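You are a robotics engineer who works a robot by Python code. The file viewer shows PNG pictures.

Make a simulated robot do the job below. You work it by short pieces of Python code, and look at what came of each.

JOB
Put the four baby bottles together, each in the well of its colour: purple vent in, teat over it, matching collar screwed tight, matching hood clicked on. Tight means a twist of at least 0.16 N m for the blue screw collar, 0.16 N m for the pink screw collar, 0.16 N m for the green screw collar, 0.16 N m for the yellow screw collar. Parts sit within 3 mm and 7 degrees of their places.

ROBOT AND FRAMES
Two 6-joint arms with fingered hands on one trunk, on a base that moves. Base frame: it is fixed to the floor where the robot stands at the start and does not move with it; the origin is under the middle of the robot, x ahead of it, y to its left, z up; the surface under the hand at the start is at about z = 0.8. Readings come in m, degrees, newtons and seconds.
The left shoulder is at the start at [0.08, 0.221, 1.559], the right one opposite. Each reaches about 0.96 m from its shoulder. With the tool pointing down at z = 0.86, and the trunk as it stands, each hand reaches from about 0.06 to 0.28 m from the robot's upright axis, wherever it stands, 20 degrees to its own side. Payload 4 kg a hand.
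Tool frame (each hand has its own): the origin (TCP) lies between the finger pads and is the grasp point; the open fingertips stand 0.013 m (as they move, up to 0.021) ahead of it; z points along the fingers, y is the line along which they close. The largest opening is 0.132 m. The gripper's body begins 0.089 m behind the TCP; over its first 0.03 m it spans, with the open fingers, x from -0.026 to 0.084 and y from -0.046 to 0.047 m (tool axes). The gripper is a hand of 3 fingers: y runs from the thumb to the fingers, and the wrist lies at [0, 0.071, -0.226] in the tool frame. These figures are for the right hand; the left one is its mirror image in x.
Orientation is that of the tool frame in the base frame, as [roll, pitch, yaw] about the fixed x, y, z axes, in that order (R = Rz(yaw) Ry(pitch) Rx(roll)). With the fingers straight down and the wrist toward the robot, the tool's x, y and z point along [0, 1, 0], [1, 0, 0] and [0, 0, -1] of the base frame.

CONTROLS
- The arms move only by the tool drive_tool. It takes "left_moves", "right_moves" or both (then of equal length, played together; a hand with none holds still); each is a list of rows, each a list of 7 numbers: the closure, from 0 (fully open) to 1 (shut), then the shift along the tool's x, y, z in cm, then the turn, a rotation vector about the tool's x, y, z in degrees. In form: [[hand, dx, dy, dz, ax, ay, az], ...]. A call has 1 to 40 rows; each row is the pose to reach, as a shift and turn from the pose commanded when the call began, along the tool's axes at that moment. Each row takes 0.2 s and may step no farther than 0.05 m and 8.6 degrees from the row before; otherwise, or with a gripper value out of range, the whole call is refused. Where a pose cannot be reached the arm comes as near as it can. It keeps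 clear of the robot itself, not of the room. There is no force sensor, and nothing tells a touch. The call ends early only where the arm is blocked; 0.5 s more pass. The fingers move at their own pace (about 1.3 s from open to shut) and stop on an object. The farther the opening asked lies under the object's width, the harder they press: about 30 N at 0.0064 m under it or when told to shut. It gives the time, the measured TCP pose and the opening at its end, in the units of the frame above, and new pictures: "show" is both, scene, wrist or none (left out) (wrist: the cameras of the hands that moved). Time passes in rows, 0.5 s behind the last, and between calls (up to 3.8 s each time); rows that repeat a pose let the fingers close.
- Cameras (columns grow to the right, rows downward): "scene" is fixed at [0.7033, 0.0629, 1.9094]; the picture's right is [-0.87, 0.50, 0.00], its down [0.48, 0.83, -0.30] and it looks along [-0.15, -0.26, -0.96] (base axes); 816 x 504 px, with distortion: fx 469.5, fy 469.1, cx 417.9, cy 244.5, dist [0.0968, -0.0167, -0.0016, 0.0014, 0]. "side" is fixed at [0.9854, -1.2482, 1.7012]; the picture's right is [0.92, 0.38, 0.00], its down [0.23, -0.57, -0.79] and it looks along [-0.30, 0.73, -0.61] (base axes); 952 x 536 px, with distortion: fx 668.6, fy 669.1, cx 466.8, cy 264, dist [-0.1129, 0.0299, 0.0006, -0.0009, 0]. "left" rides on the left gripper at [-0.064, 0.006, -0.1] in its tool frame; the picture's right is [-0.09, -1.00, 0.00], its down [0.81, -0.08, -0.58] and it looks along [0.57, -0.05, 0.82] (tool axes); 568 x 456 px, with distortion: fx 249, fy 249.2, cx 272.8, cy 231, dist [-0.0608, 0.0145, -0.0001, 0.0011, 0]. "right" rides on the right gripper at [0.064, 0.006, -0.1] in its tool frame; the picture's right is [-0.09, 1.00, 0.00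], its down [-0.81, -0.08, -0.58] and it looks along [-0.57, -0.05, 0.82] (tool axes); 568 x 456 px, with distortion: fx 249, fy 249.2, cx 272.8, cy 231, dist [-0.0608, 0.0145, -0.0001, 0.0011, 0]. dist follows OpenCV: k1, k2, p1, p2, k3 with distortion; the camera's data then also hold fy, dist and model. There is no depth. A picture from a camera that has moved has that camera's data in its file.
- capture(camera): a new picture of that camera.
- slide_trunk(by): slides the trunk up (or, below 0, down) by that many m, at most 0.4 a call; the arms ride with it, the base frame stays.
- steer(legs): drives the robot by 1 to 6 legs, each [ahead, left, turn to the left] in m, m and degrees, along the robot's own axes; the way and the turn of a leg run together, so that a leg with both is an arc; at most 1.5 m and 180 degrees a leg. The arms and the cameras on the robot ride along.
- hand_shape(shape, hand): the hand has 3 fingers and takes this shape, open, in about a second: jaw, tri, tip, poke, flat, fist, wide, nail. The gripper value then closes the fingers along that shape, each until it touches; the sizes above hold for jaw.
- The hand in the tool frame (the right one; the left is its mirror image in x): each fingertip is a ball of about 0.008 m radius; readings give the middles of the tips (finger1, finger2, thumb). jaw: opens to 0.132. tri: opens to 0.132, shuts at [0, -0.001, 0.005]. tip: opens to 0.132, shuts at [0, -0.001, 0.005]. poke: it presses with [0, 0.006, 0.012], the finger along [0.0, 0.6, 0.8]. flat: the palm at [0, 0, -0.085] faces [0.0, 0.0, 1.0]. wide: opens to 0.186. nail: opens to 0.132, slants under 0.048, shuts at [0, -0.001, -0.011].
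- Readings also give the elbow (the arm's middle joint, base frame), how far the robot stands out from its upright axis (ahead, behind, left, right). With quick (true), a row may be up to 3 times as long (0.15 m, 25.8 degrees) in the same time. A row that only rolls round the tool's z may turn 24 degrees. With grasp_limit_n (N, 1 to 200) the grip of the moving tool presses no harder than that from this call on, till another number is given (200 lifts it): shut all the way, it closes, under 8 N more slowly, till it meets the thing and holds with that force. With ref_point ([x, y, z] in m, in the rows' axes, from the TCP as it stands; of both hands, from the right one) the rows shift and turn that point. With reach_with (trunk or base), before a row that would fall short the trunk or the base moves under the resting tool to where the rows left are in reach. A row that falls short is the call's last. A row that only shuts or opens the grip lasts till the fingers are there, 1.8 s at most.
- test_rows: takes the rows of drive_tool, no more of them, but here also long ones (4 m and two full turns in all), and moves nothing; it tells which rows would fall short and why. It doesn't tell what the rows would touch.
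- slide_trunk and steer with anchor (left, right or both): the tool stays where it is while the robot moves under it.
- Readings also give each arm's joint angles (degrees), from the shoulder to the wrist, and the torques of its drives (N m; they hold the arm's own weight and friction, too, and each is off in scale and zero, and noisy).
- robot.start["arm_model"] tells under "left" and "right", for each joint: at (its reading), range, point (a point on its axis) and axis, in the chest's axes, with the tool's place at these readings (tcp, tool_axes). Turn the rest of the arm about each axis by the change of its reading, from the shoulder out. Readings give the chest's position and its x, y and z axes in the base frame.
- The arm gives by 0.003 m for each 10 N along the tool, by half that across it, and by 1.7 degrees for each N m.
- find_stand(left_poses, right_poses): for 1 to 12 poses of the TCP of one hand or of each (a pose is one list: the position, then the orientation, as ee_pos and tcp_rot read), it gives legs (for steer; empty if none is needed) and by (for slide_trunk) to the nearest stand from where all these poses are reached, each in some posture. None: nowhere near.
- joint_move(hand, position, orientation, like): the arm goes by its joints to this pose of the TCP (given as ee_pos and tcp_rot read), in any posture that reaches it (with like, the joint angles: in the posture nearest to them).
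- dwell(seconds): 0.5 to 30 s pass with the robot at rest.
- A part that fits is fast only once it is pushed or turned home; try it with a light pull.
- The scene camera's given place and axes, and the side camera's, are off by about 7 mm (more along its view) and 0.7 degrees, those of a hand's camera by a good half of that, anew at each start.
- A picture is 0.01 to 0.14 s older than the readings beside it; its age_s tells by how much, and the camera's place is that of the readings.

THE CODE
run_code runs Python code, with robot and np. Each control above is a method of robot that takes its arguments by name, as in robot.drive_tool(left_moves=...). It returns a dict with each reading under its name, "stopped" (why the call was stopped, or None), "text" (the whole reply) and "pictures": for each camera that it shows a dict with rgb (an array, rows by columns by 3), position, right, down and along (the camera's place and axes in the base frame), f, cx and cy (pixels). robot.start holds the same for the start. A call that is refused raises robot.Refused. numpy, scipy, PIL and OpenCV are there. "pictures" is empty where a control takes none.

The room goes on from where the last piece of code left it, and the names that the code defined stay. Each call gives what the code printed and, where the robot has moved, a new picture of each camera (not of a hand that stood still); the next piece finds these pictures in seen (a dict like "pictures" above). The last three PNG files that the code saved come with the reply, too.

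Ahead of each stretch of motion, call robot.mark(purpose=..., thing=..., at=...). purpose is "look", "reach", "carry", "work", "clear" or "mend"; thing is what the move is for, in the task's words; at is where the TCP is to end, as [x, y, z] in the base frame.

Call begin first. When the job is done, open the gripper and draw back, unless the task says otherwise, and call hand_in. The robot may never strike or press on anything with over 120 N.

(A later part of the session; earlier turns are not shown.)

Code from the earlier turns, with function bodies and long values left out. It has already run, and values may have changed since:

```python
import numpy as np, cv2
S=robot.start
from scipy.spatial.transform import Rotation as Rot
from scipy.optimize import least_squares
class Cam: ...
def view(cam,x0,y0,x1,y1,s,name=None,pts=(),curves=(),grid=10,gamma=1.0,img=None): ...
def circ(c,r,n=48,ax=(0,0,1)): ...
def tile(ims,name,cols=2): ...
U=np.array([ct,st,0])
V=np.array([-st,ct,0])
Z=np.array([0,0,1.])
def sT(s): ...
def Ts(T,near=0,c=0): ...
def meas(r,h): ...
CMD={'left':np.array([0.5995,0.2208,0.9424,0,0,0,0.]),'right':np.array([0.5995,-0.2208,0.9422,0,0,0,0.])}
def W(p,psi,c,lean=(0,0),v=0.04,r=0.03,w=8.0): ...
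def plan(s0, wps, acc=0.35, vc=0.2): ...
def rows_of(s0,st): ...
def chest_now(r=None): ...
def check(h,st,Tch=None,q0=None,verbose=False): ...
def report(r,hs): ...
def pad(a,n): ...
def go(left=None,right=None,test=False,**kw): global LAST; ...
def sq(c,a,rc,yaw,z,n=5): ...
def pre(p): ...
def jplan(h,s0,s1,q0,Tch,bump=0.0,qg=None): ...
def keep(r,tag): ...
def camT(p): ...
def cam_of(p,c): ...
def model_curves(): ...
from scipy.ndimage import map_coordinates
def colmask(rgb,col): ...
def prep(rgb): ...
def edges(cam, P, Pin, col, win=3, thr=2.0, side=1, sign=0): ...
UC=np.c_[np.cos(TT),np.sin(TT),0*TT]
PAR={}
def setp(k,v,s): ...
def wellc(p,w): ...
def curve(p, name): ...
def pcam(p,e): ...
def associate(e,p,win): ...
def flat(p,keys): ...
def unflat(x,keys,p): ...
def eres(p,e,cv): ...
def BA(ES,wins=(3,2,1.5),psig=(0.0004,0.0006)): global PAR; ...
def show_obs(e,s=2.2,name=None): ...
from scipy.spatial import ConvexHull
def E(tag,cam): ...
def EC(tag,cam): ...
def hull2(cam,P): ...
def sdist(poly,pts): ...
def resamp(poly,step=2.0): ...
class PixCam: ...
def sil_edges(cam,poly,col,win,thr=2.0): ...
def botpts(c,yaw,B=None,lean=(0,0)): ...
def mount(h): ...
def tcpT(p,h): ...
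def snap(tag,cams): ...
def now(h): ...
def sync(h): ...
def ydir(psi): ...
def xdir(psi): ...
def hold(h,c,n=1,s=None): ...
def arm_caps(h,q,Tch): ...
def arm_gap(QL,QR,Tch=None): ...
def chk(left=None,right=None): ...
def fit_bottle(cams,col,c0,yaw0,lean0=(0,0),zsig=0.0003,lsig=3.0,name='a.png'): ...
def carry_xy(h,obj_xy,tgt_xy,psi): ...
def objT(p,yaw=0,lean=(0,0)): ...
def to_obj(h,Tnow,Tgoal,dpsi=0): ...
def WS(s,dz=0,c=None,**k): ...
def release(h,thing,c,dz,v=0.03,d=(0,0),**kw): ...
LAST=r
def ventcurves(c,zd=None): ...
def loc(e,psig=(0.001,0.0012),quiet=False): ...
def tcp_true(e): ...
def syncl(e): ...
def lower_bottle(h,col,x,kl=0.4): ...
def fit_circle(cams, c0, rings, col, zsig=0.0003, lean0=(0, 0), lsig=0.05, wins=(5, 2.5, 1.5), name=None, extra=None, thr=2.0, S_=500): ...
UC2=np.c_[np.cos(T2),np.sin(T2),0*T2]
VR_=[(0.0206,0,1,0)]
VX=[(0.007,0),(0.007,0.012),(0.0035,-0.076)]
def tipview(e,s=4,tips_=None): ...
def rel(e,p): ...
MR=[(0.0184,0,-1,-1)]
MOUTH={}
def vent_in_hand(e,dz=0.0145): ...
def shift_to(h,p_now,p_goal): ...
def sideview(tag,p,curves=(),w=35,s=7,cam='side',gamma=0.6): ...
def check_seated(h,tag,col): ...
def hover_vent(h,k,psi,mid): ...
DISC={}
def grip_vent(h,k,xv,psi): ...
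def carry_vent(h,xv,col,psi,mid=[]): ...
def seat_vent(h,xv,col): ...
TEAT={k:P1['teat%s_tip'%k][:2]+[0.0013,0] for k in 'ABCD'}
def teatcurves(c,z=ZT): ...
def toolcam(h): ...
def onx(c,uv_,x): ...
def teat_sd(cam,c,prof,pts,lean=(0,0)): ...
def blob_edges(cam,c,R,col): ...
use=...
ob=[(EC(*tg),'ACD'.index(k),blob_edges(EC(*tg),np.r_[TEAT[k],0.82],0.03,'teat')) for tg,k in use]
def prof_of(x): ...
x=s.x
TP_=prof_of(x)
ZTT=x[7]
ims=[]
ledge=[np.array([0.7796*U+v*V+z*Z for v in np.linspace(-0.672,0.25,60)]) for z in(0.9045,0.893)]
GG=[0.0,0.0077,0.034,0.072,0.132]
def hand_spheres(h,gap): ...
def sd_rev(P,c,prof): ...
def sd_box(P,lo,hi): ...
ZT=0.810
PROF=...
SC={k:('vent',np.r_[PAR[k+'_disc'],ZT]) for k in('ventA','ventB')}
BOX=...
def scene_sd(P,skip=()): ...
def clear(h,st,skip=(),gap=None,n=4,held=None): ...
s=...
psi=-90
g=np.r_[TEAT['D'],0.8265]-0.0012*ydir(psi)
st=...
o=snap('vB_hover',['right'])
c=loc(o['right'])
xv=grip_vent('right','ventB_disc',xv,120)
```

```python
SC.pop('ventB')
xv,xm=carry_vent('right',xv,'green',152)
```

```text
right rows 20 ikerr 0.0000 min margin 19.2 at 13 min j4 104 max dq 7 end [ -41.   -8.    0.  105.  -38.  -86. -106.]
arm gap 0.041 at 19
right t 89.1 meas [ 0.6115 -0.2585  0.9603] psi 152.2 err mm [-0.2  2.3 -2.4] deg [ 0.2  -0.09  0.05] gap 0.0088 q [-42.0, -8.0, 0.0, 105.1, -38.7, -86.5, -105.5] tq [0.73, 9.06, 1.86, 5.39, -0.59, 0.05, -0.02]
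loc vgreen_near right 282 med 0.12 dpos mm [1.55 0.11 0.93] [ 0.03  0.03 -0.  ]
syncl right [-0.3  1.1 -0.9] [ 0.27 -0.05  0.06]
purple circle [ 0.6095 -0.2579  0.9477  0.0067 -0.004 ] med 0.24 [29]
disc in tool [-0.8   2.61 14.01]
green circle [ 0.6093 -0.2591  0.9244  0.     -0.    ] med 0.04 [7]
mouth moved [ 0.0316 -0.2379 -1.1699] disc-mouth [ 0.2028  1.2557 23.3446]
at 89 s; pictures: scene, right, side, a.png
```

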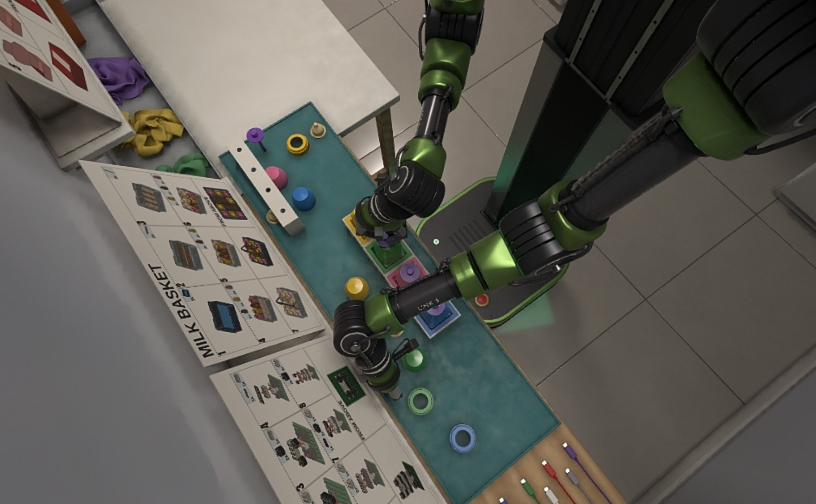

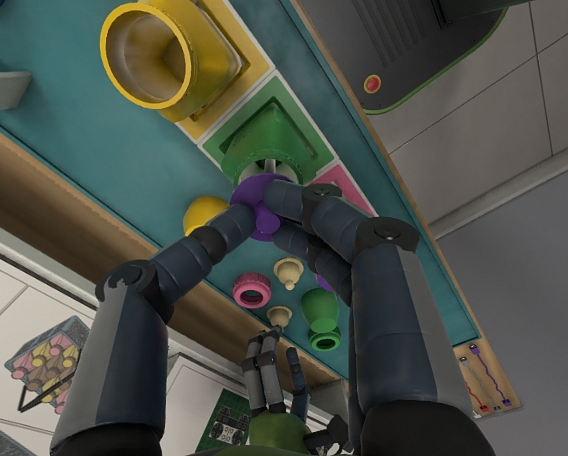

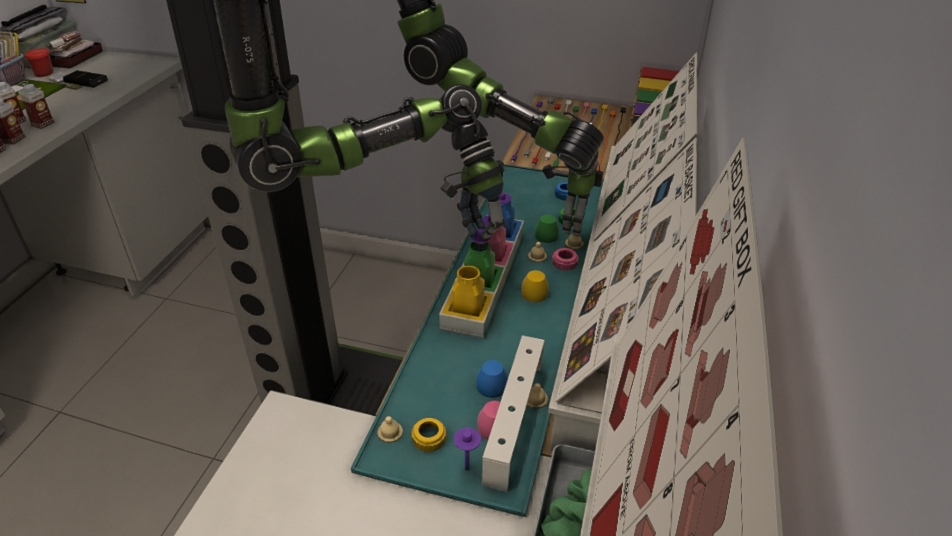

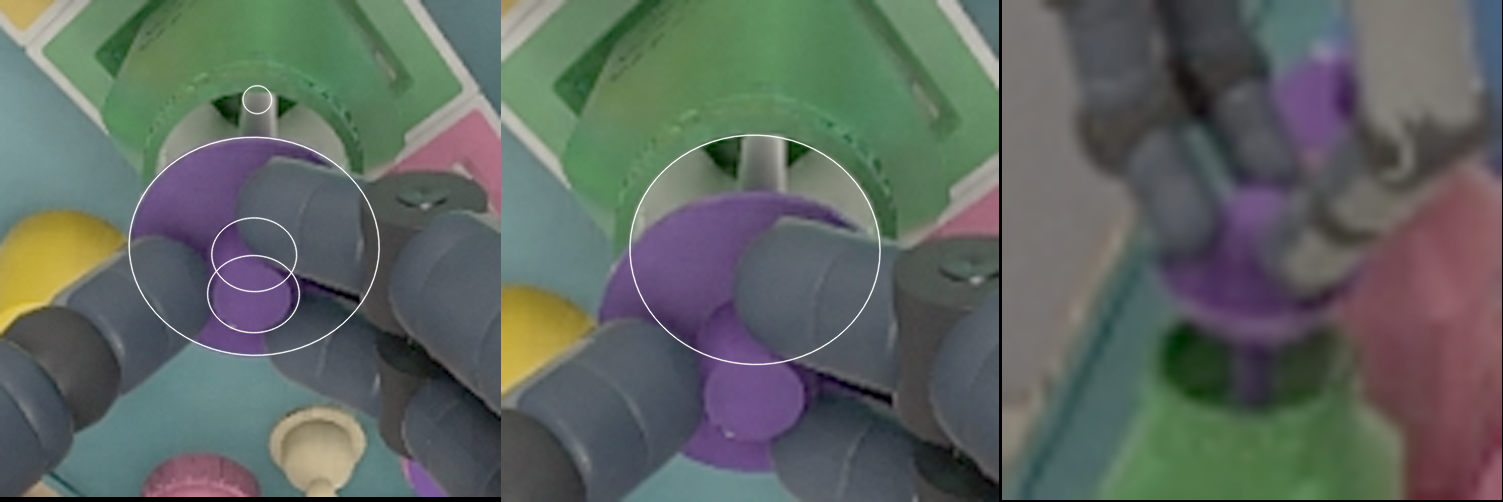

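```python
xy_=fit_circle([EC('vgreen_near','right')],np.r_[MOUTH['yellow'][:2],0.9244],MR,'yellow',wins=(3,1.5),zsig=0.0005); print((xy_[:3]-MOUTH['yellow'])*1e3)
MOUTH['yellow']=np.r_[0.5*(xy_[:2]+MOUTH['yellow'][:2]),0.9244]
MOUTH['green']=np.r_[xm[:2]+[0,0.0002],0.9244]
xv=seat_vent('right',xv,'green')
assert xv[2]-0.9244<0.003
release('right','purple vent',0.75,0.026,v=0.02)
DISC['green']=check_seated('right','vB_done','green'); SC['ventB']=('vent',DISC['green'][:3]-[0,0,0.075])
psi=104
xv=hover_vent('right','ventA_disc',psi,[W(CMD['right'][:3]+[0.03,-0.06,0.002],146,0.78)])
```

```text
yellow circle [ 0.6203 -0.3453  0.9242  0.0028 -0.0007] med 0.09 [73]
[ 0.1095 -0.491  -0.6779]
right t 90.5 meas [ 0.6116 -0.2609  0.9409] psi 152.2 err mm [ 0.3 -0.1  1.9] deg [-0.07  0.    0.  ] gap 0.0089 q [-41.9, -8.2, 0.0, 101.8, -38.9, -83.6, -103.3] tq [0.22, 8.34, 1.97, 5.12, -0.67, 0.04, -0.02]
loc vgreen_in right 281 med 0.12 dpos mm [ 0.42 -0.75  1.48] [ 0.02 -0.04  0.07]
syncl right [-0.3 -0.4  1.6] [-0.02 -0.05  0.01]
purple circle [ 0.609  -0.2592  0.9267  0.0056 -0.0044] med 0.27 [23]
disc in tool [-0.88  2.7  13.94]
disc-mouth [-0.3469 -0.2987  2.2946]
right t 92.7 meas [ 0.6096 -0.2607  0.9648] psi 152.2 err mm [-1.3  0.5 -1.8] deg [-0.05  0.05 -0.01] gap 0.0329 q [-41.9, -8.4, 0.0, 106.1, -38.7, -86.9, -105.8] tq [0.23, 9.07, 1.76, 5.73, -0.61, -0.08, -0.06]
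loc vB_done right 276 med 0.12 dpos mm [ 0.3  -1.48  0.2 ] [-0.02 -0.01  0.04]
syncl right [-1.2 -0.6 -2. ] [-0.02  0.07 -0.02]
purple circle [ 0.61   -0.2594  0.9251  1.4019 -0.9464] med 0.16 [61]
seated disc-mouth [ 0.7056 -0.4489  0.7368]
right rows 15 ikerr 0.0000 min margin 29.0 at 0 min j4 80 max dq 7 end [  24.    8.    0.   80.  -36.  -69. -114.]
arm gap 0.052 at 0
right t 96.2 meas [ 0.7503 -0.6699  0.9209] psi 104.2 err mm [-0.2 -0.2  1.9] deg [ 0.2   0.24 -0.14] gap 0.0308 q [23.8, 6.9, 0.0, 82.0, -35.6, -69.2, -114.7] tq [0.05, 15.83, 1.85, 5.35, -0.68, 0.14, -0.01]
loc ventA_hover right 250 med 0.15 dpos mm [-0.67 -0.67 -0.67] [-0.01  0.01 -0.01]
syncl right [-0.4  0.2  1.4] [ 0.04  0.08 -0.06]
purple circle [ 0.75   -0.6673  0.8848  0.0021 -0.0036] med 0.18 [62]
[ 0.7499 -0.6673] disc in tool [-0.37  2.16 35.56]
at 96 s; pictures: scene, right, side, b.png, a.png
```

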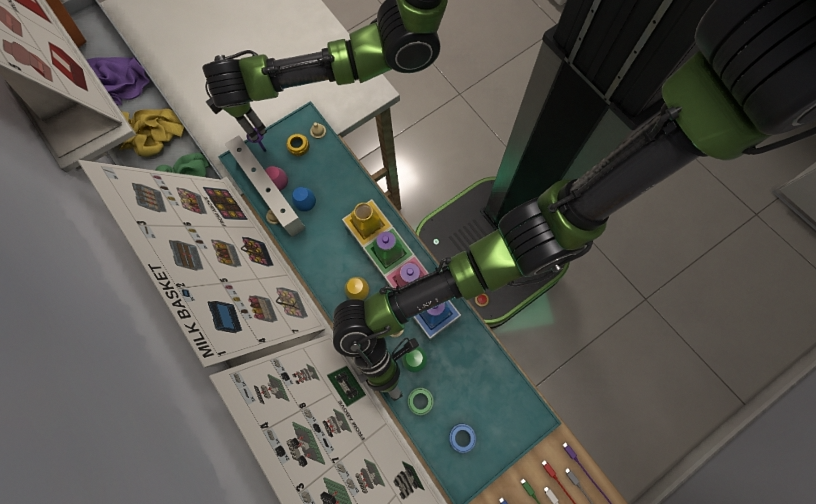

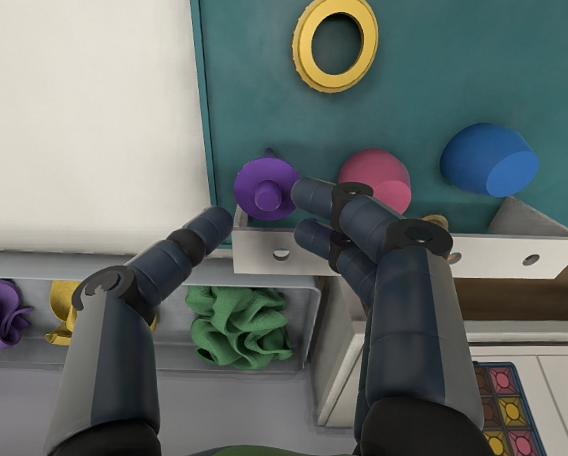

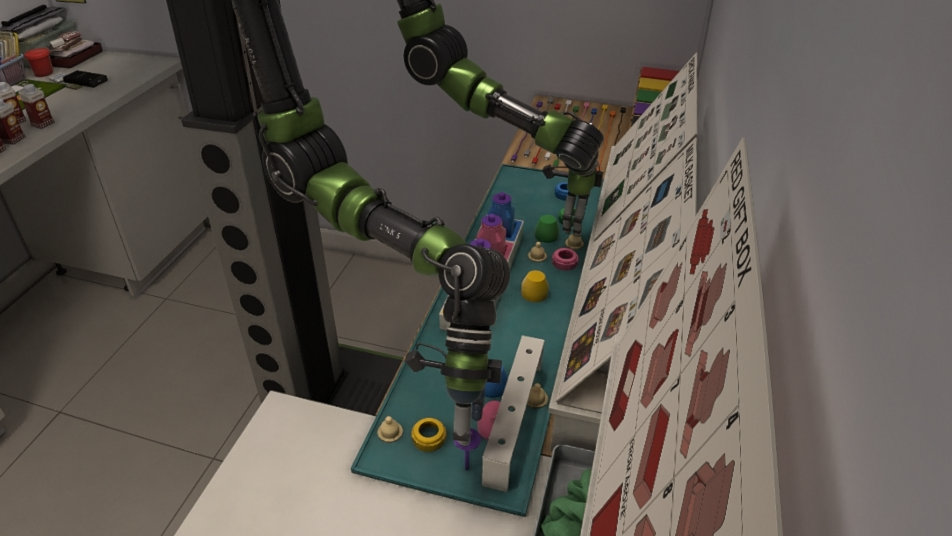

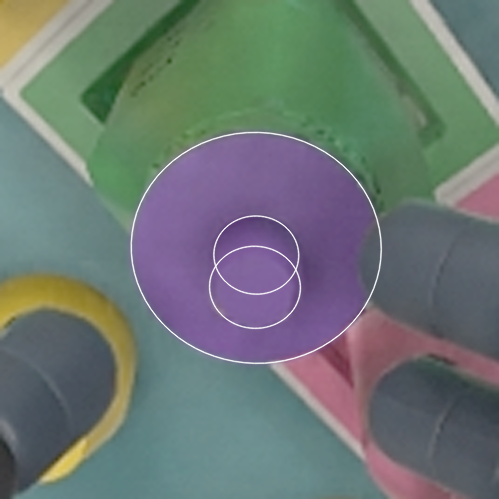

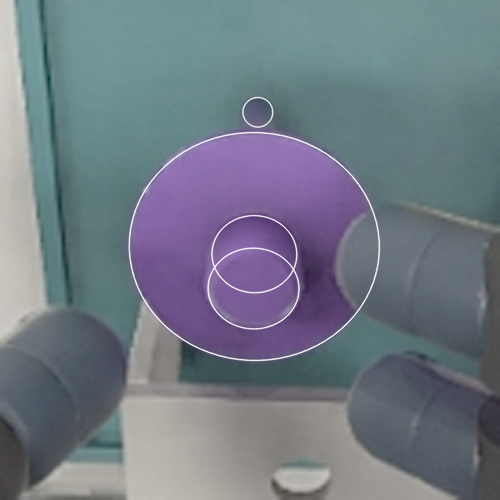

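```python
xv=grip_vent('right','ventA_disc',xv,psi)
assert xv is not None and 0.004<LAST['right_finger_gap']<0.012
SC.pop('ventA')
xv,xm=carry_vent('right',xv,'yellow',138)
```

```text
right rows 4 ikerr 0.0000 min margin 47.0 at 0 min j4 76 max dq 2 end [  24.    8.    0.   76.  -37.  -66. -112.]
right t 97.6 meas [ 0.7512 -0.6693  0.8978] psi 104.2 err mm [ 0.6  0.3 -1.1] deg [ 0.2   0.24 -0.14] gap 0.0255 q [23.8, 7.7, 0.0, 77.4, -36.5, -66.0, -112.3] tq [0.65, 14.38, 1.61, 4.29, -0.45, 0.05, -0.03]
loc ventA_at right 222 med 0.17 dpos mm [ 0.49 -0.09  0.19] [ 0.01 -0.01  0.03]
syncl right [ 0.5  0.  -0.1] [ 0.16  0.15 -0.14]
purple circle [ 0.7497 -0.6669  0.8851 -0.0005 -0.0117] med 0.27 [48]
disc in tool [ 0.72  2.93 13.77]
right t 98.9 meas [ 0.7516 -0.6696  0.8982] psi 104.2 err mm [ 0.5 -0.  -0.7] deg [ 0.04  0.09 -0.  ] gap 0.0099 q [23.8, 7.7, 0.0, 77.5, -36.5, -66.0, -112.3] tq [0.23, 13.11, 1.78, 4.12, -0.36, 0.06, -0.03]
[[0.0121, 0.0088, 0.0047], [-0.0123, 0.0068, 0.0056], [-0.0001, -0.0185, 0.0041]]
loc ventA_grip right 198 med 0.17 dpos mm [0.6  0.19 0.48] [ 0.02 -0.01  0.03]
syncl right [0.5 0.  0.6] [-0.01 -0.04 -0.05]
purple circle [ 0.7509 -0.6704  0.8851  0.0014 -0.0026] med 0.14 [35]
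disc in tool [ 0.92 -0.6  14.37]
right rows 21 ikerr 0.0000 min margin 18.1 at 15 min j4 79 max dq 6 end [ -30.  -13.    0.  109.  -39.  -88. -104.]
arm gap 0.106 at 20
right t 103.8 meas [ 0.6206 -0.3427  0.962 ] psi 137.6 err mm [ 0.2  1.3 -0.9] deg [-0.4  -0.38  0.48] gap 0.0104 q [-30.4, -12.5, 0.0, 109.4, -39.1, -88.5, -103.3] tq [0.52, 6.21, 1.8, 5.89, -0.66, 0.05, -0.03]
loc vyellow_near right 401 med 0.11 dpos mm [1.02 0.2  0.95] [-0.01  0.04  0.07]
syncl right [ 0.3  1.8 -0.5] [-0.38 -0.34  0.54]
purple circle [ 0.6209 -0.3431  0.9479  0.0034 -0.0019] med 0.16 [29]
disc in tool [ 0.25 -0.78 14.42]
yellow circle [ 0.6203 -0.345   0.9244  0.0001 -0.0003] med 0.14 [25]
mouth moved [ 0.0857  0.0536 -0.0027] disc-mouth [ 0.5975  1.9475 23.5419]
at 104 s; pictures: scene, right, side, a.png
```

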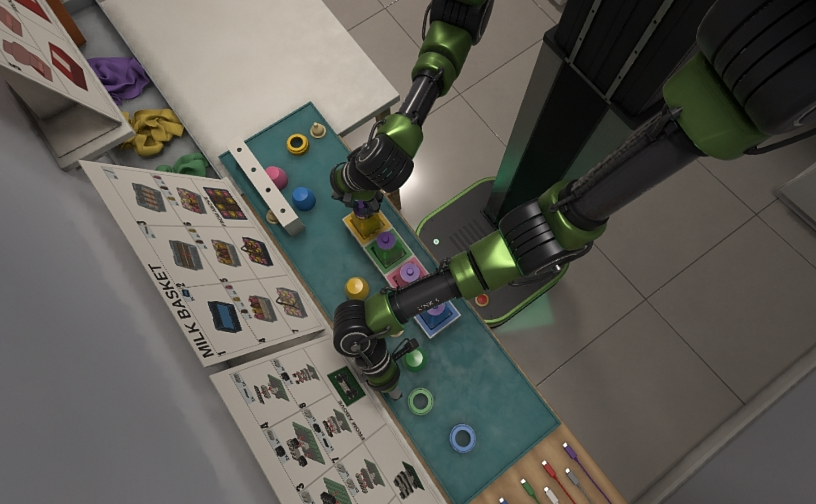

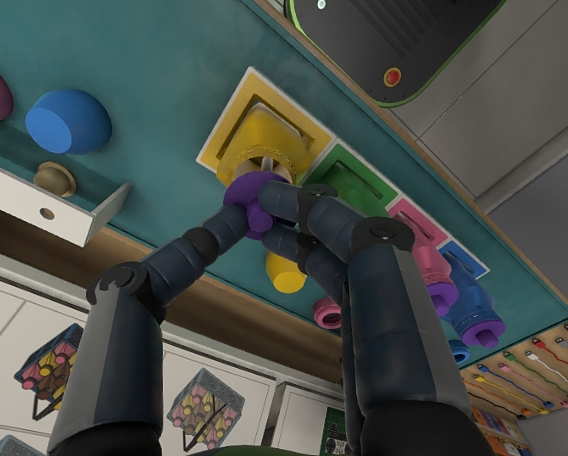

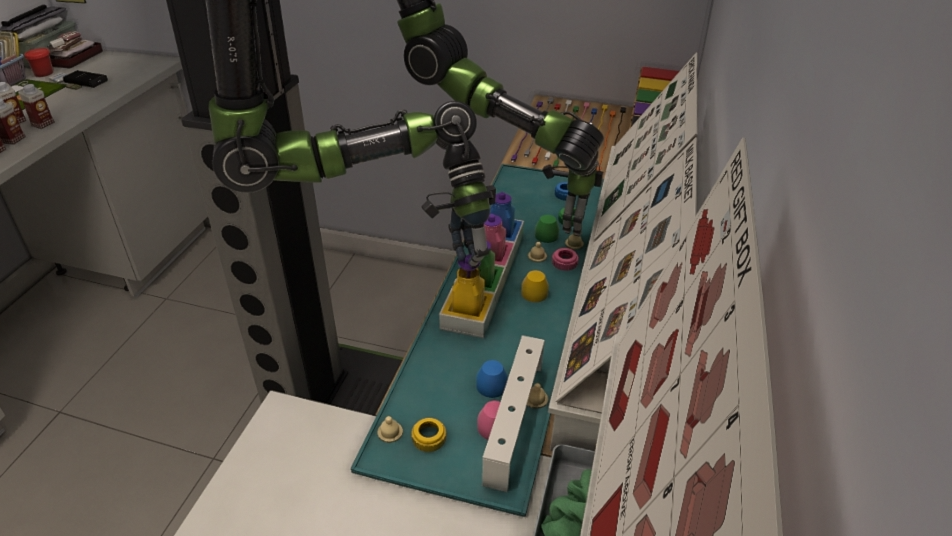

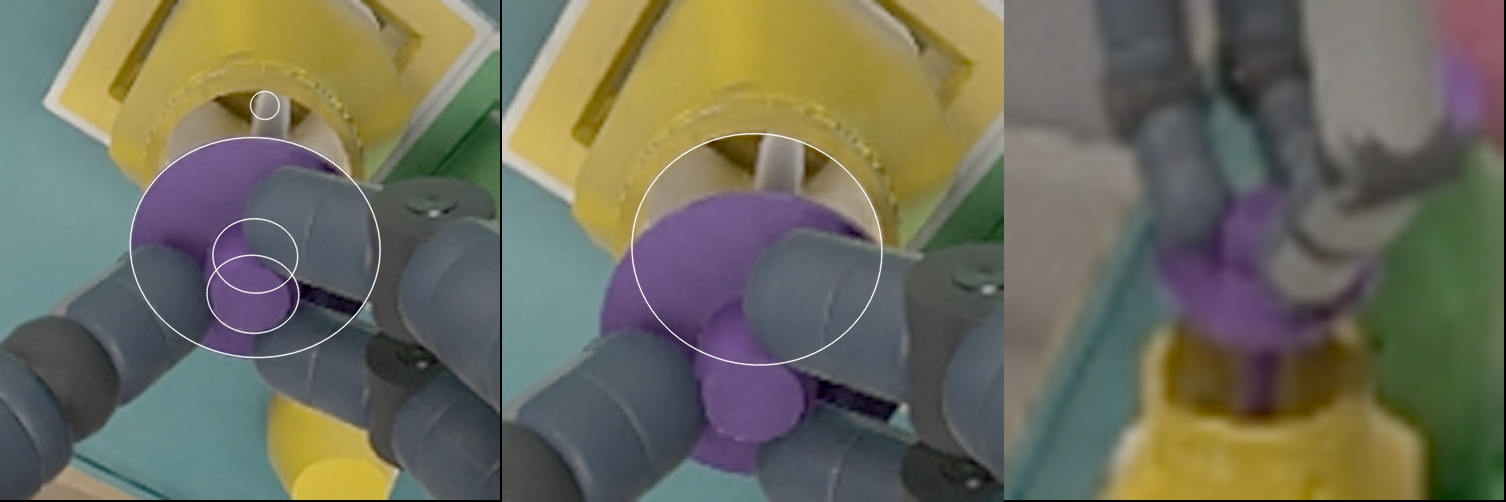

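```python
MOUTH['yellow']=xm[:3]
xv=seat_vent('right',xv,'yellow')
assert xv[2]-0.9244<0.003
release('right','purple vent',0.70,0.026,v=0.02)
DISC['yellow']=check_seated('right','vA_done','yellow'); SC['ventA']=('vent',DISC['yellow'][:3]-[0,0,0.075])
TR_=[(0.0203,0.0015,1,0)]; TX=[(r,h) for r,h in PROF['teat'][2:]]
def fit_teat(cams,c0,zsig=0.0004,lsig=0.05,lean0=(0,0),name='a.png'):
    return fit_circle(cams,c0,[(0.0203,0.002,1,0),(0.0149,0.0025,-1,-1)],'teat',zsig=zsig,lsig=lsig,lean0=lean0,extra=TX[2:],name=name,wins=(3,2,1.5))
psi=110; g=np.r_[TEAT['A'],0.8265]-0.0012*ydir(psi)
st=plan(CMD['right'],[W(CMD['right'][:3]+[0,-0.06,0.0],134,0.68),W(g+[0,0.02,0.10],psi,0.66,r=0.05),W(g+[0,0,0.035],psi,0.66,v=0.016)])
chk(right=st); clear('right',np.r_[st,[np.r_[g,psi,0,0,0.66]]],skip=('teatA',))
robot.mark(purpose='reach',thing='teat',at=g.tolist())
r=go(right=st); o=snap('tA_hover',['right']); c=loc(o['right']); syncl(o['right'])
xt=fit_teat([c],np.r_[TEAT['A'],0.8104]); print(TEAT['A'],rel(o['right'],xt))
```

```text
right t 105.3 meas [ 0.6223 -0.3454  0.94  ] psi 137.5 err mm [ 2.3 -1.2  0.6] deg [-0.12 -0.2  -0.22] gap 0.0109 q [-30.1, -12.9, 0.0, 105.9, -39.5, -84.9, -100.7] tq [0.53, 6.25, 1.87, 4.93, -0.59, 0.11, -0.04]
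loc vyellow_in right 376 med 0.12 dpos mm [ 0.59  0.69 -0.4 ] [ 0.02  0.01 -0.04]
syncl right [ 1.4 -0.2  0.3] [-0.04 -0.16 -0.2 ]
purple circle [ 0.6218 -0.3451  0.9255  0.003  -0.0037] med 0.24 [22]
disc in tool [ 0.3  -0.67 14.22]
disc-mouth [ 1.4701 -0.1102  1.1339]
right t 107.4 meas [ 0.62   -0.3456  0.9624] psi 137.5 err mm [-1.4 -1.2 -3.3] deg [-0.08  0.03  0.05] gap 0.0414 q [-30.1, -13.1, 0.0, 110.0, -39.3, -87.9, -103.1] tq [-0.13, 6.79, 1.95, 5.93, -0.69, -0.05, -0.06]
loc vA_done right 340 med 0.11 dpos mm [-0.03  0.64  0.27] [-0.03  0.01  0.  ]
syncl right [-0.8 -0.5 -3.3] [ 0.06  0.02 -0.02]
purple circle [ 0.6202 -0.345   0.9249  1.1079 -1.3742] med 0.13 [67]
seated disc-mouth [-0.1404  0.0049  0.5222]
right rows 14 ikerr 0.0000 min margin 28.2 at 0 min j4 93 max dq 8 end [  30.  -13.    0.   93.  -35.  -55. -120.]
arm gap 0.118 at 0
clear right [('tray', np.float64(3.5), 'tip', 14.0), ('ventA', np.float64(13.0), 'tip', 0.5), ('yellowbot', np.float64(24.2), 'tip', 1.5), ('ycol', np.float64(29.6), 'tip', 14.0)]
right t 110.7 meas [ 0.6069 -0.651   0.8618] psi 110.1 err mm [ 0.5 -0.2  0.3] deg [0.1  0.32 0.01] gap 0.0454 q [30.1, -13.5, 0.0, 93.4, -33.9, -54.9, -120.4] tq [0.31, 6.6, 1.53, 5.14, -0.57, 0.16, -0.01]
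loc tA_hover right 268 med 0.12 dpos mm [0.91 0.7  1.05] [ 0.03  0.01 -0.01]
syncl right [1.  0.3 0.3] [0.17 0.35 0.17]
teat circle [ 0.6052 -0.6502  0.8108  0.0013 -0.0036] med 0.26 [67, 31]
[ 0.606  -0.6497] [ 2.01  0.71 50.93]
at 111 s; pictures: scene, right, side, b.png, a.png
```

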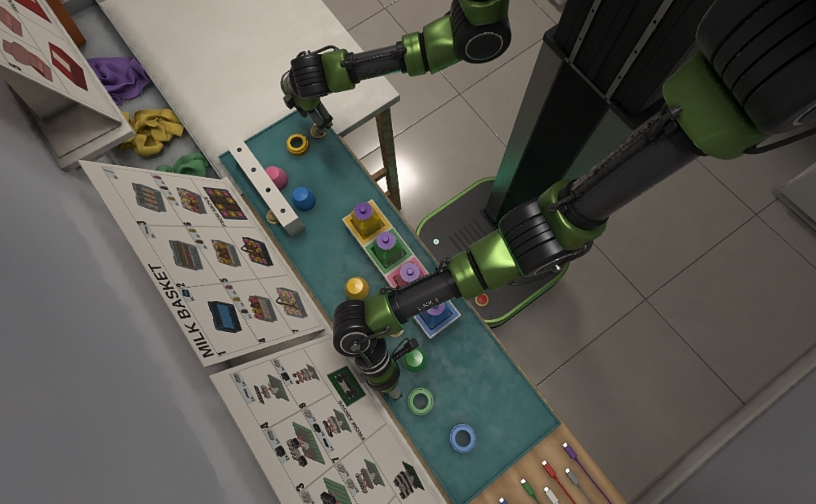

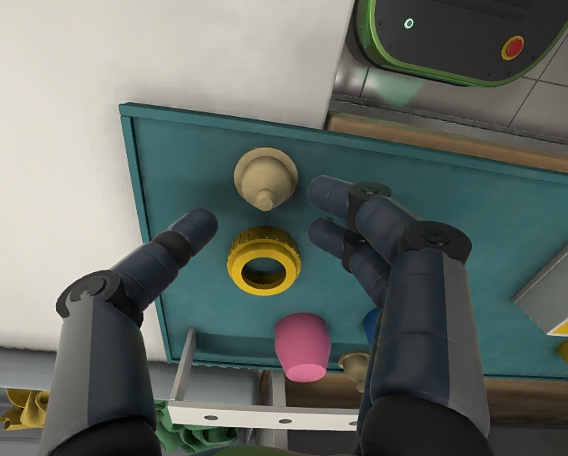

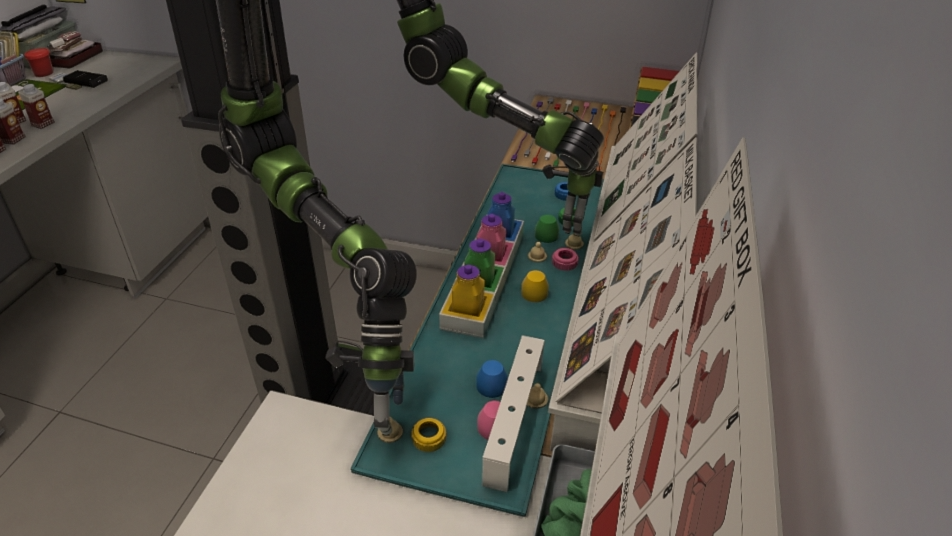

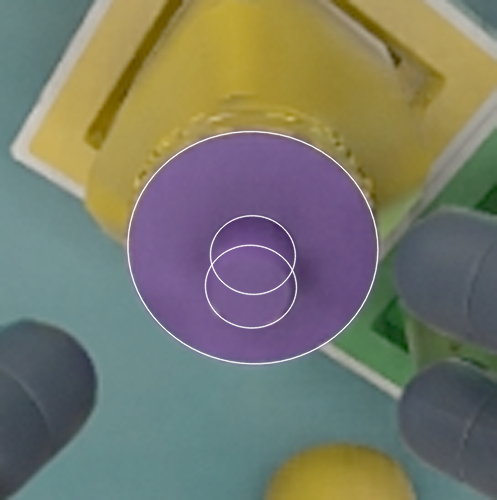

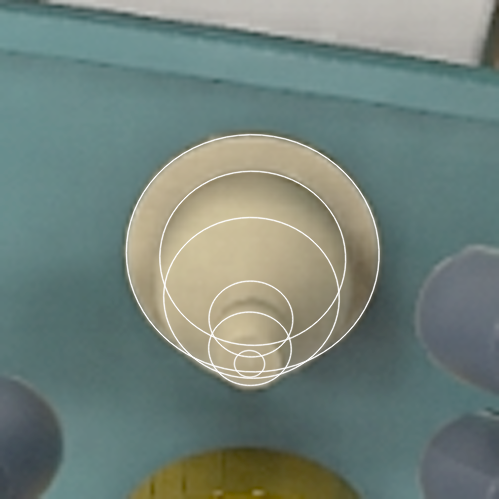

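```python
def teat_in_hand(e,d0=(0,0.001,0.016),lsig=0.05,zsig=0.0006,name='a.png'):
    T=tcp_true(e); c0=T[:3,:3]@np.array(d0)+T[:3,3]
    x=fit_teat([pcam(PAR,e)],c0,zsig=zsig,lsig=lsig,name=name); print('teat in tool',rel(e,x)); return x
def grip_teat(h,k,xt,psi,c=0.69):
    g=np.r_[xt[:2],xt[2]+0.0158]-0.0012*ydir(psi)
    st=plan(CMD[h],[W(g+[0,0,0.016],psi,c,v=0.014,r=0.003),W(g,psi,c,v=0.006)]); check(h,st); clear(h,st,skip=('teat'+k,'tray'))
    r=go(**{h:np.r_[st,hold(h,1,1,st[-1])]},grasp_limit_n=7); print(r[h+'_fingertips'])
    o=snap('t%s_grip'%k,[h]); loc(o[h]); syncl(o[h]); SC.pop('teat'+k)
    T=tcp_true(o[h]); x=teat_in_hand(o[h],T[:3,:3].T@(xt[:3]-T[:3,3]),lsig=2); return x
xt=grip_teat('right','A',xt,psi)
```

```text
right rows 5 ikerr 0.0000 min margin 53.2 at 0 min j4 85 max dq 2 end [  30.  -11.    0.   85.  -37.  -50. -115.]
clear right [('ycol', np.float64(29.1), 'tip', 3.5), ('phood', np.float64(124.1), 'tip', 4.0), ('bhood', np.float64(134.2), 'tip', 4.0), ('bar', np.float64(143.5), 'palm', 4.0)]
right t 113.5 meas [ 0.6052 -0.6514  0.8254] psi 110.2 err mm [-0.4 -0.1 -1.2] deg [ 0.2   0.1  -0.28] gap 0.0231 q [30.4, -12.1, 0.0, 85.9, -36.8, -49.4, -116.0] tq [0.14, 6.09, 1.81, 5.08, -0.53, 0.13, -0.02]
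[[0.0115, 0.0217, 0.0045], [-0.0119, 0.0218, 0.0039], [0.0, -0.0178, 0.0043]]
loc tA_grip right 143 med 0.16 dpos mm [ 1.39 -0.1  -0.33] [-0.01  0.02 -0.01]
syncl right [-0.3 -0.6 -0.3] [ 0.12  0.03 -0.3 ]
teat circle [ 0.6047 -0.649   0.8105  0.0754 -1.4018] med 0.33 [32, 25]
teat in tool [-0.38  2.97 15.85]
at 114 s; pictures: scene, right, side, a.png
```

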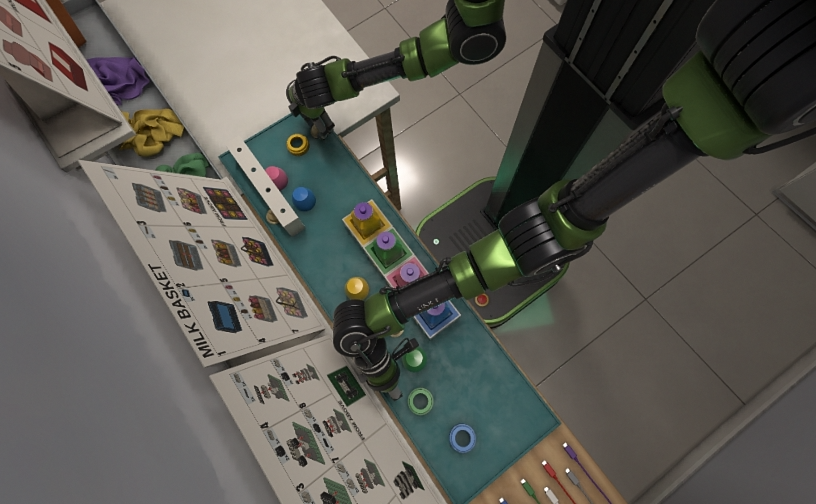

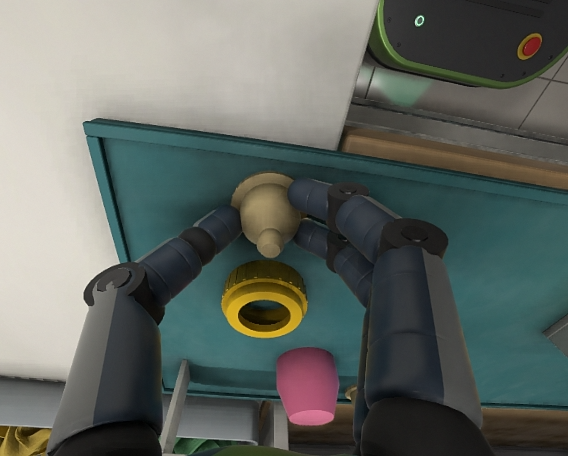

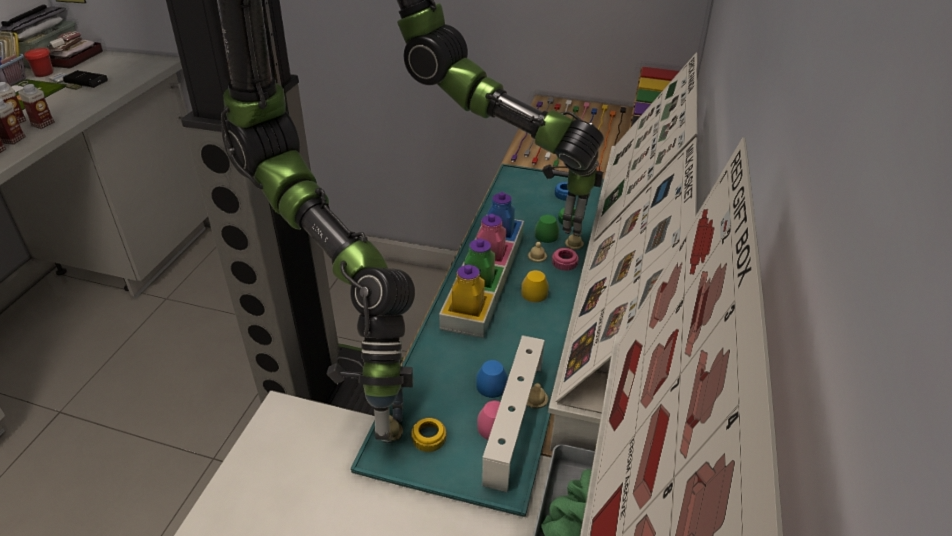

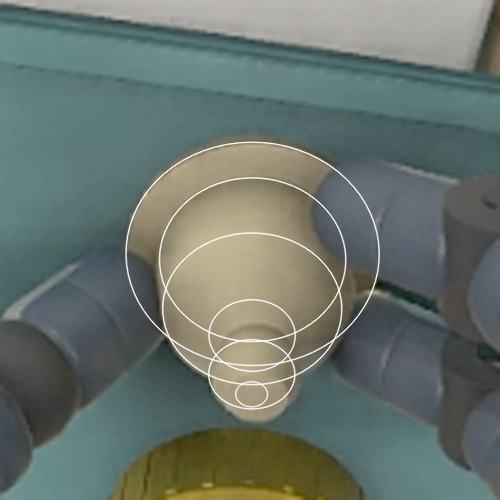

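```python
PROF['teat']=[(0.0203,0),(0.0203,0.0025),(0.015,0.0026),(0.0150,0.013),(0.013,0.018),(0.006,0.0235),(0.0058,0.033),(0.002,0.0375)]; TX=PROF['teat'][2:]
ZD=0.9259
def heldpts(h,x,prof):
    P=np.concatenate([circ(x[:3]+[0,0,z],r,12) for r,z in prof]); T=sT(CMD[h]); return (P-T[:3,3])@T[:3,:3]
def carry_teat(h,xt,col,psi,up=None,mid=[]):
    s0=CMD[h].copy(); tgt=0.5*(DISC[col][:2]+MOUTH[col][:2]); t=carry_xy(h,xt,tgt,psi); dz=s0[2]-xt[2]
    d=np.r_[t-s0[:2],0]; d/=np.linalg.norm(d)
    up=up or [WS(s0,0.02,v=0.012,r=0.005),W(s0[:3]+0.02*d+[0,0,0.15],0.7*s0[3]+0.3*psi,1,v=0.035,r=0.05)]
    st=plan(s0,up+mid+[W(np.r_[t,0.98],psi,1,v=0.035,r=0.012),W(np.r_[t,ZD+0.02+dz],psi,1,v=0.008)])
    chk(**{h:st}); clear(h,st,gap=0.023,held=heldpts(h,xt,PROF['teat']),skip=('tray',)); robot.mark(purpose='carry',thing='teat',at=[t[0],t[1],ZD+dz])
    d0=sT(s0)[:3,:3].T@(xt[:3]-s0[:3])
    r=go(**{h:st}); tag='t%s_near'%col
    o=snap(tag,[h,'side']); c=loc(o[h]); syncl(o[h]); xt=teat_in_hand(o[h],d0,lsig=1.5); i1=fit_circle.ims
    xd=fit_circle([c],np.r_[tgt,0.9255],VR_,'purple',wins=(2,1.5),zsig=0.0001); print('disc-tgt',(xd[:2]-tgt)*1e3,'teat-tgt',(xt[:3]-np.r_[tgt,ZD])*1e3)
    tile(i1+fit_circle.ims+[sideview(tag,xt,w=25,s=10)],'a.png',3); return xt,np.r_[tgt,ZD]
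xt,tgt=carry_teat('right',xt,'green',146)
```

```text
right rows 19 ikerr 0.0000 min margin 23.0 at 15 min j4 88 max dq 8 end [ -42.   -7.    0.  104.  -39.  -90. -101.]
arm gap 0.034 at 18
clear right [('ventB', np.float64(13.4), 'held', 18.0), ('ycol', np.float64(18.8), 'held', 0.0), ('greenbot', np.float64(21.3), 'held', 18.0), ('ventA', np.float64(25.9), 'held', 12.0)]
right t 117.9 meas [ 0.6142 -0.2604  0.9613] psi 145.8 err mm [ 2.3  0.8 -0.5] deg [-0.2  -0.25  0.17] gap 0.0229 q [-41.9, -6.6, 0.0, 103.8, -39.8, -90.6, -100.8] tq [-0.19, 9.65, 1.94, 5.27, -0.63, 0.02, -0.01]
loc tgreen_near right 272 med 0.11 dpos mm [-0.02 -0.48  0.17] [-0.01 -0.05  0.05]
syncl right [2.5 0.3 0.5] [-0.16 -0.37  0.03]
teat circle [ 0.6112 -0.2593  0.9468  1.4486 -0.4355] med 0.27 [32, 22]
teat in tool [ 0.34  3.54 15.38]
purple circle [ 0.61   -0.2594  0.9255  0.001  -0.0003] med 0.21 [21]
disc-tgt [ 0.2891 -0.2704] teat-tgt [ 1.579  -0.1055 20.9375]
at 118 s; pictures: scene, right, side, a.png
```

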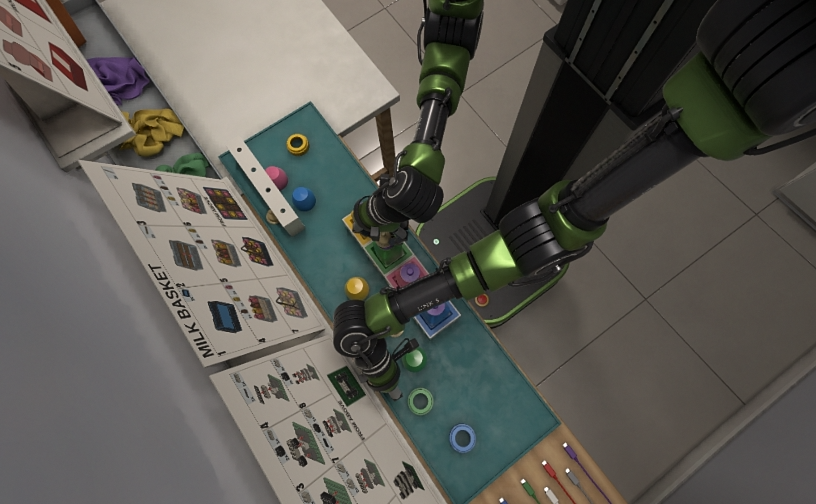

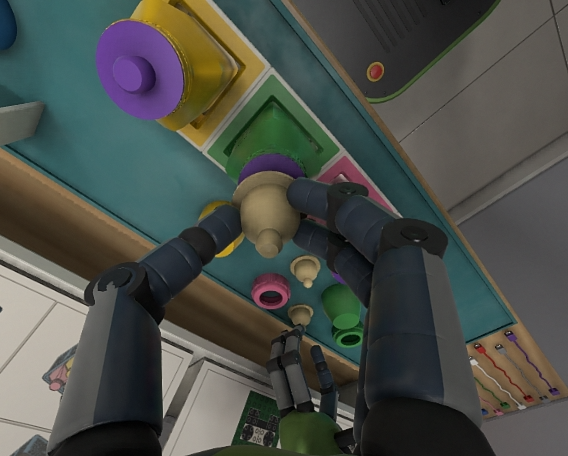

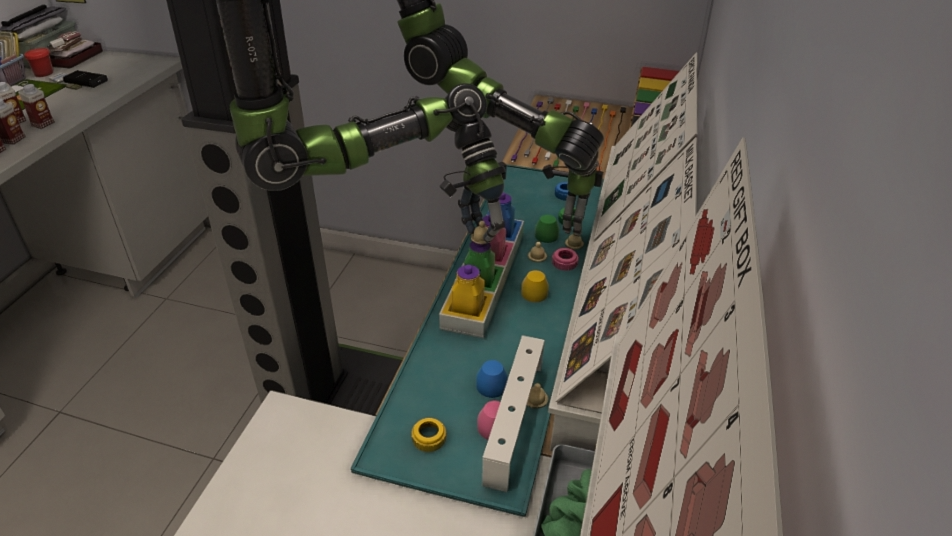

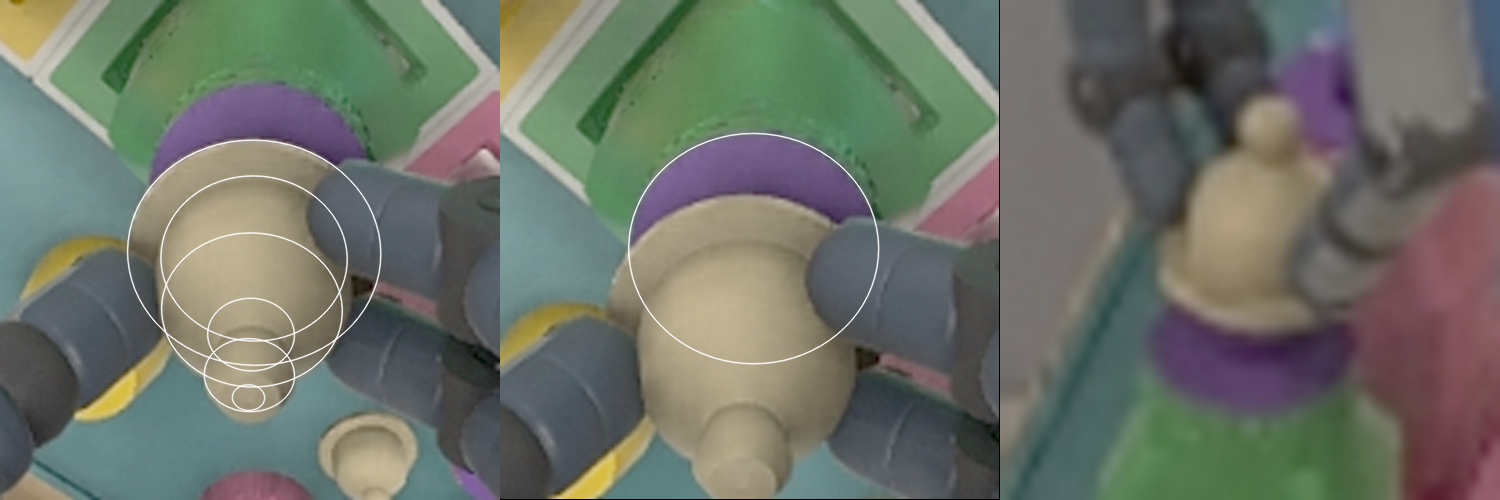

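```python
o_=snap('tD_hover',['left']); loc(o_['left'])
def blob_edges2(cam,c,col='teat'):
    rgb,lab,mk=prep(cam.rgb)
    hsv=cv2.cvtColor(rgb.astype(np.float32)/255,cv2.COLOR_RGB2HSV); m=((np.abs(hsv[...,0]-40)<16)&(hsv[...,1]>0.17)&(hsv[...,1]<0.58)).astype(np.uint8)
    m=cv2.morphologyEx(m,cv2.MORPH_OPEN,np.ones((3,3),np.uint8)); n,lb=cv2.connectedComponents(m); q=np.round(cam.proj(c)[0]).astype(int)
    cs,_=cv2.findContours((lb==lb[q[1],q[0]]).astype(np.uint8),cv2.RETR_EXTERNAL,cv2.CHAIN_APPROX_NONE); p=max(cs,key=len)[:,0].astype(float)
    from scipy.ndimage import gaussian_filter1d
    p=gaussian_filter1d(p,1.2,axis=0,mode='wrap'); t=np.roll(p,-1,0)-np.roll(p,1,0); t/=np.linalg.norm(t,axis=1)[:,None]+1e-9; n=np.c_[-t[:,1],t[:,0]]
    d=np.arange(-3,3.01,0.25); X=p[:,None]+d[None,:,None]*n[:,None]
    pr=np.stack([map_coordinates(lab[...,k],[X[...,1],X[...,0]],order=1) for k in(1,2)],-1); g=np.linalg.norm(pr[:,2:]-pr[:,:-2],axis=-1); w=np.maximum(g-0.5*g.max(1)[:,None],0)+1e-9
    off=(w@d[1:-1])/w.sum(1); return (p+off[:,None]*n)[g.max(1)>1.0]
def prof_of(x):
    o=[(x[0],0),(x[0],0.0022),(x[1],0.0023),(x[1],x[2]),(x[1]-0.0015,x[2]+0.0045),(x[3],x[2]+0.009),(x[4],x[2]+0.012),(x[4],x[5]-x[4])]
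    return o+[(x[4]*np.cos(a),x[5]-x[4]+x[4]*np.sin(a)) for a in(0.45,0.9,1.35)]
use=[(('tA_hover','right'),0),(('g_over','right'),0),(('y_grasp','right'),0),(('g_over','left'),1),(('tD_hover','left'),1),(('y_rel','right'),1),(('b_grasp','left'),1),(('tD_hover','left'),2),(('p_over','right'),2),(('vpink_near','left'),2),(('tA_grip','right'),3)]
xs=[TEAT['A'],TEAT['C'],TEAT['D'],np.array([0.6047,-0.649])]
ob=[(EC(*tg),i,blob_edges2(EC(*tg),np.r_[xs[i],0.826])) for tg,i in use]
x=np.r_[0.0205,0.015,0.012,0.0095,0.0058,0.0375,0.8104,np.concatenate(xs)]
s=least_squares(lambda x:np.concatenate([teat_sd(c,np.r_[x[7+2*i:9+2*i],x[6]],prof_of(x),q) for c,i,q in ob]),x,loss='cauchy',f_scale=0.4,x_scale=0.001); x=s.x; print(x,np.median(abs(s.fun)))
TPF=prof_of(x); ZTT=x[6]; TEAT['C']=x[9:11];TEAT['D']=x[11:13]
def fit_teat2(cams,c0,lean0=(0,0),zsig=0.0005,lsig=2.0,name='a.png'):
    x0=np.r_[c0[:3],lean0]; x=x0.copy(); Rl=lambda x:Rot.from_rotvec(np.radians([x[3],x[4],0])).as_matrix()
    ob=[(c,blob_edges2(c,x[:3]+Rl(x)@[0,0,0.016])) for c in cams]
    for fs in(2.0,0.8,0.4):
        def f(x):
            r=np.concatenate([teat_sd(c,x[:3],TPF,q,x[3:5]) for c,q in ob]); r=np.sign(r)*np.sqrt(np.log1p((r/fs)**2))*fs*0.5
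            return np.r_[r,(x[2]-x0[2])/zsig*0.5,(x[3:5]-x0[3:5])/lsig*0.5]
        s=least_squares(f,x,x_scale=[.001]*3+[1,1]); x=s.x
    ims=[]
    for c,q in ob:
        p=x[:3]+[0,0,0.015]; m=c.proj(p)[0]; R_=0.034*c.K[0,0]/np.linalg.norm(p-c.pos)*1.2
        ims.append(view(c,m[0]-R_,m[1]-R_,m[0]+R_,m[1]+R_,500/(2*R_),curves=[(r*UC2+[0,0,h])@Rl(x).T+x[:3] for r,h in TPF],grid=0,gamma=0.7))
    fit_circle.ims=ims
    if name: tile(ims,name,min(3,len(ims)))
    print('teat',x,'med %.2f'%np.median(abs(s.fun))); return x
def teat_in_hand(e,d0=(0,0.001,0.016),lsig=2,zsig=0.0005,name='a.png'):
    T=tcp_true(e); c0=T[:3,:3]@np.array(d0)+T[:3,3]
    x=fit_teat2([pcam(PAR,e)],c0,zsig=zsig,lsig=lsig,name=name); print('teat in tool',rel(e,x)); return x
xt=teat_in_hand(E('tgreen_near','right'),(0,0.003,0.0158)); i1=fit_circle.ims; print((xt[:3]-tgt)*1e3)
fit_teat2([EC('tD_hover','left')],np.r_[TEAT['D'],ZTT]); i2=fit_circle.ims
fit_teat2([EC('y_grasp','right')],np.r_[TEAT['A'],ZTT]); tile(i1+i2+fit_circle.ims,'a.png',3)
```

```text
loc tD_hover left 186 med 0.27 dpos mm [ 1.04 -0.81  0.32] [ 0.01 -0.01  0.03]
[ 0.0205  0.015   0.0124  0.0088  0.0057  0.037   0.8092  0.6061 -0.65    0.6844 -0.0995  0.7478 -0.023   0.6053 -0.6487] 0.21086905017835542
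teat [ 0.6115 -0.2589  0.9464 -0.7277  1.8244] med 0.14
teat in tool [-0.13  3.52 15.83]
[ 1.8601  0.2637 20.4807]
teat [ 0.7477 -0.0231  0.8094  0.0235  0.0887] med 0.05
teat [ 0.6062 -0.6502  0.8089  0.4563 -0.0772] med 0.05
at 118 s; pictures: a.png
```

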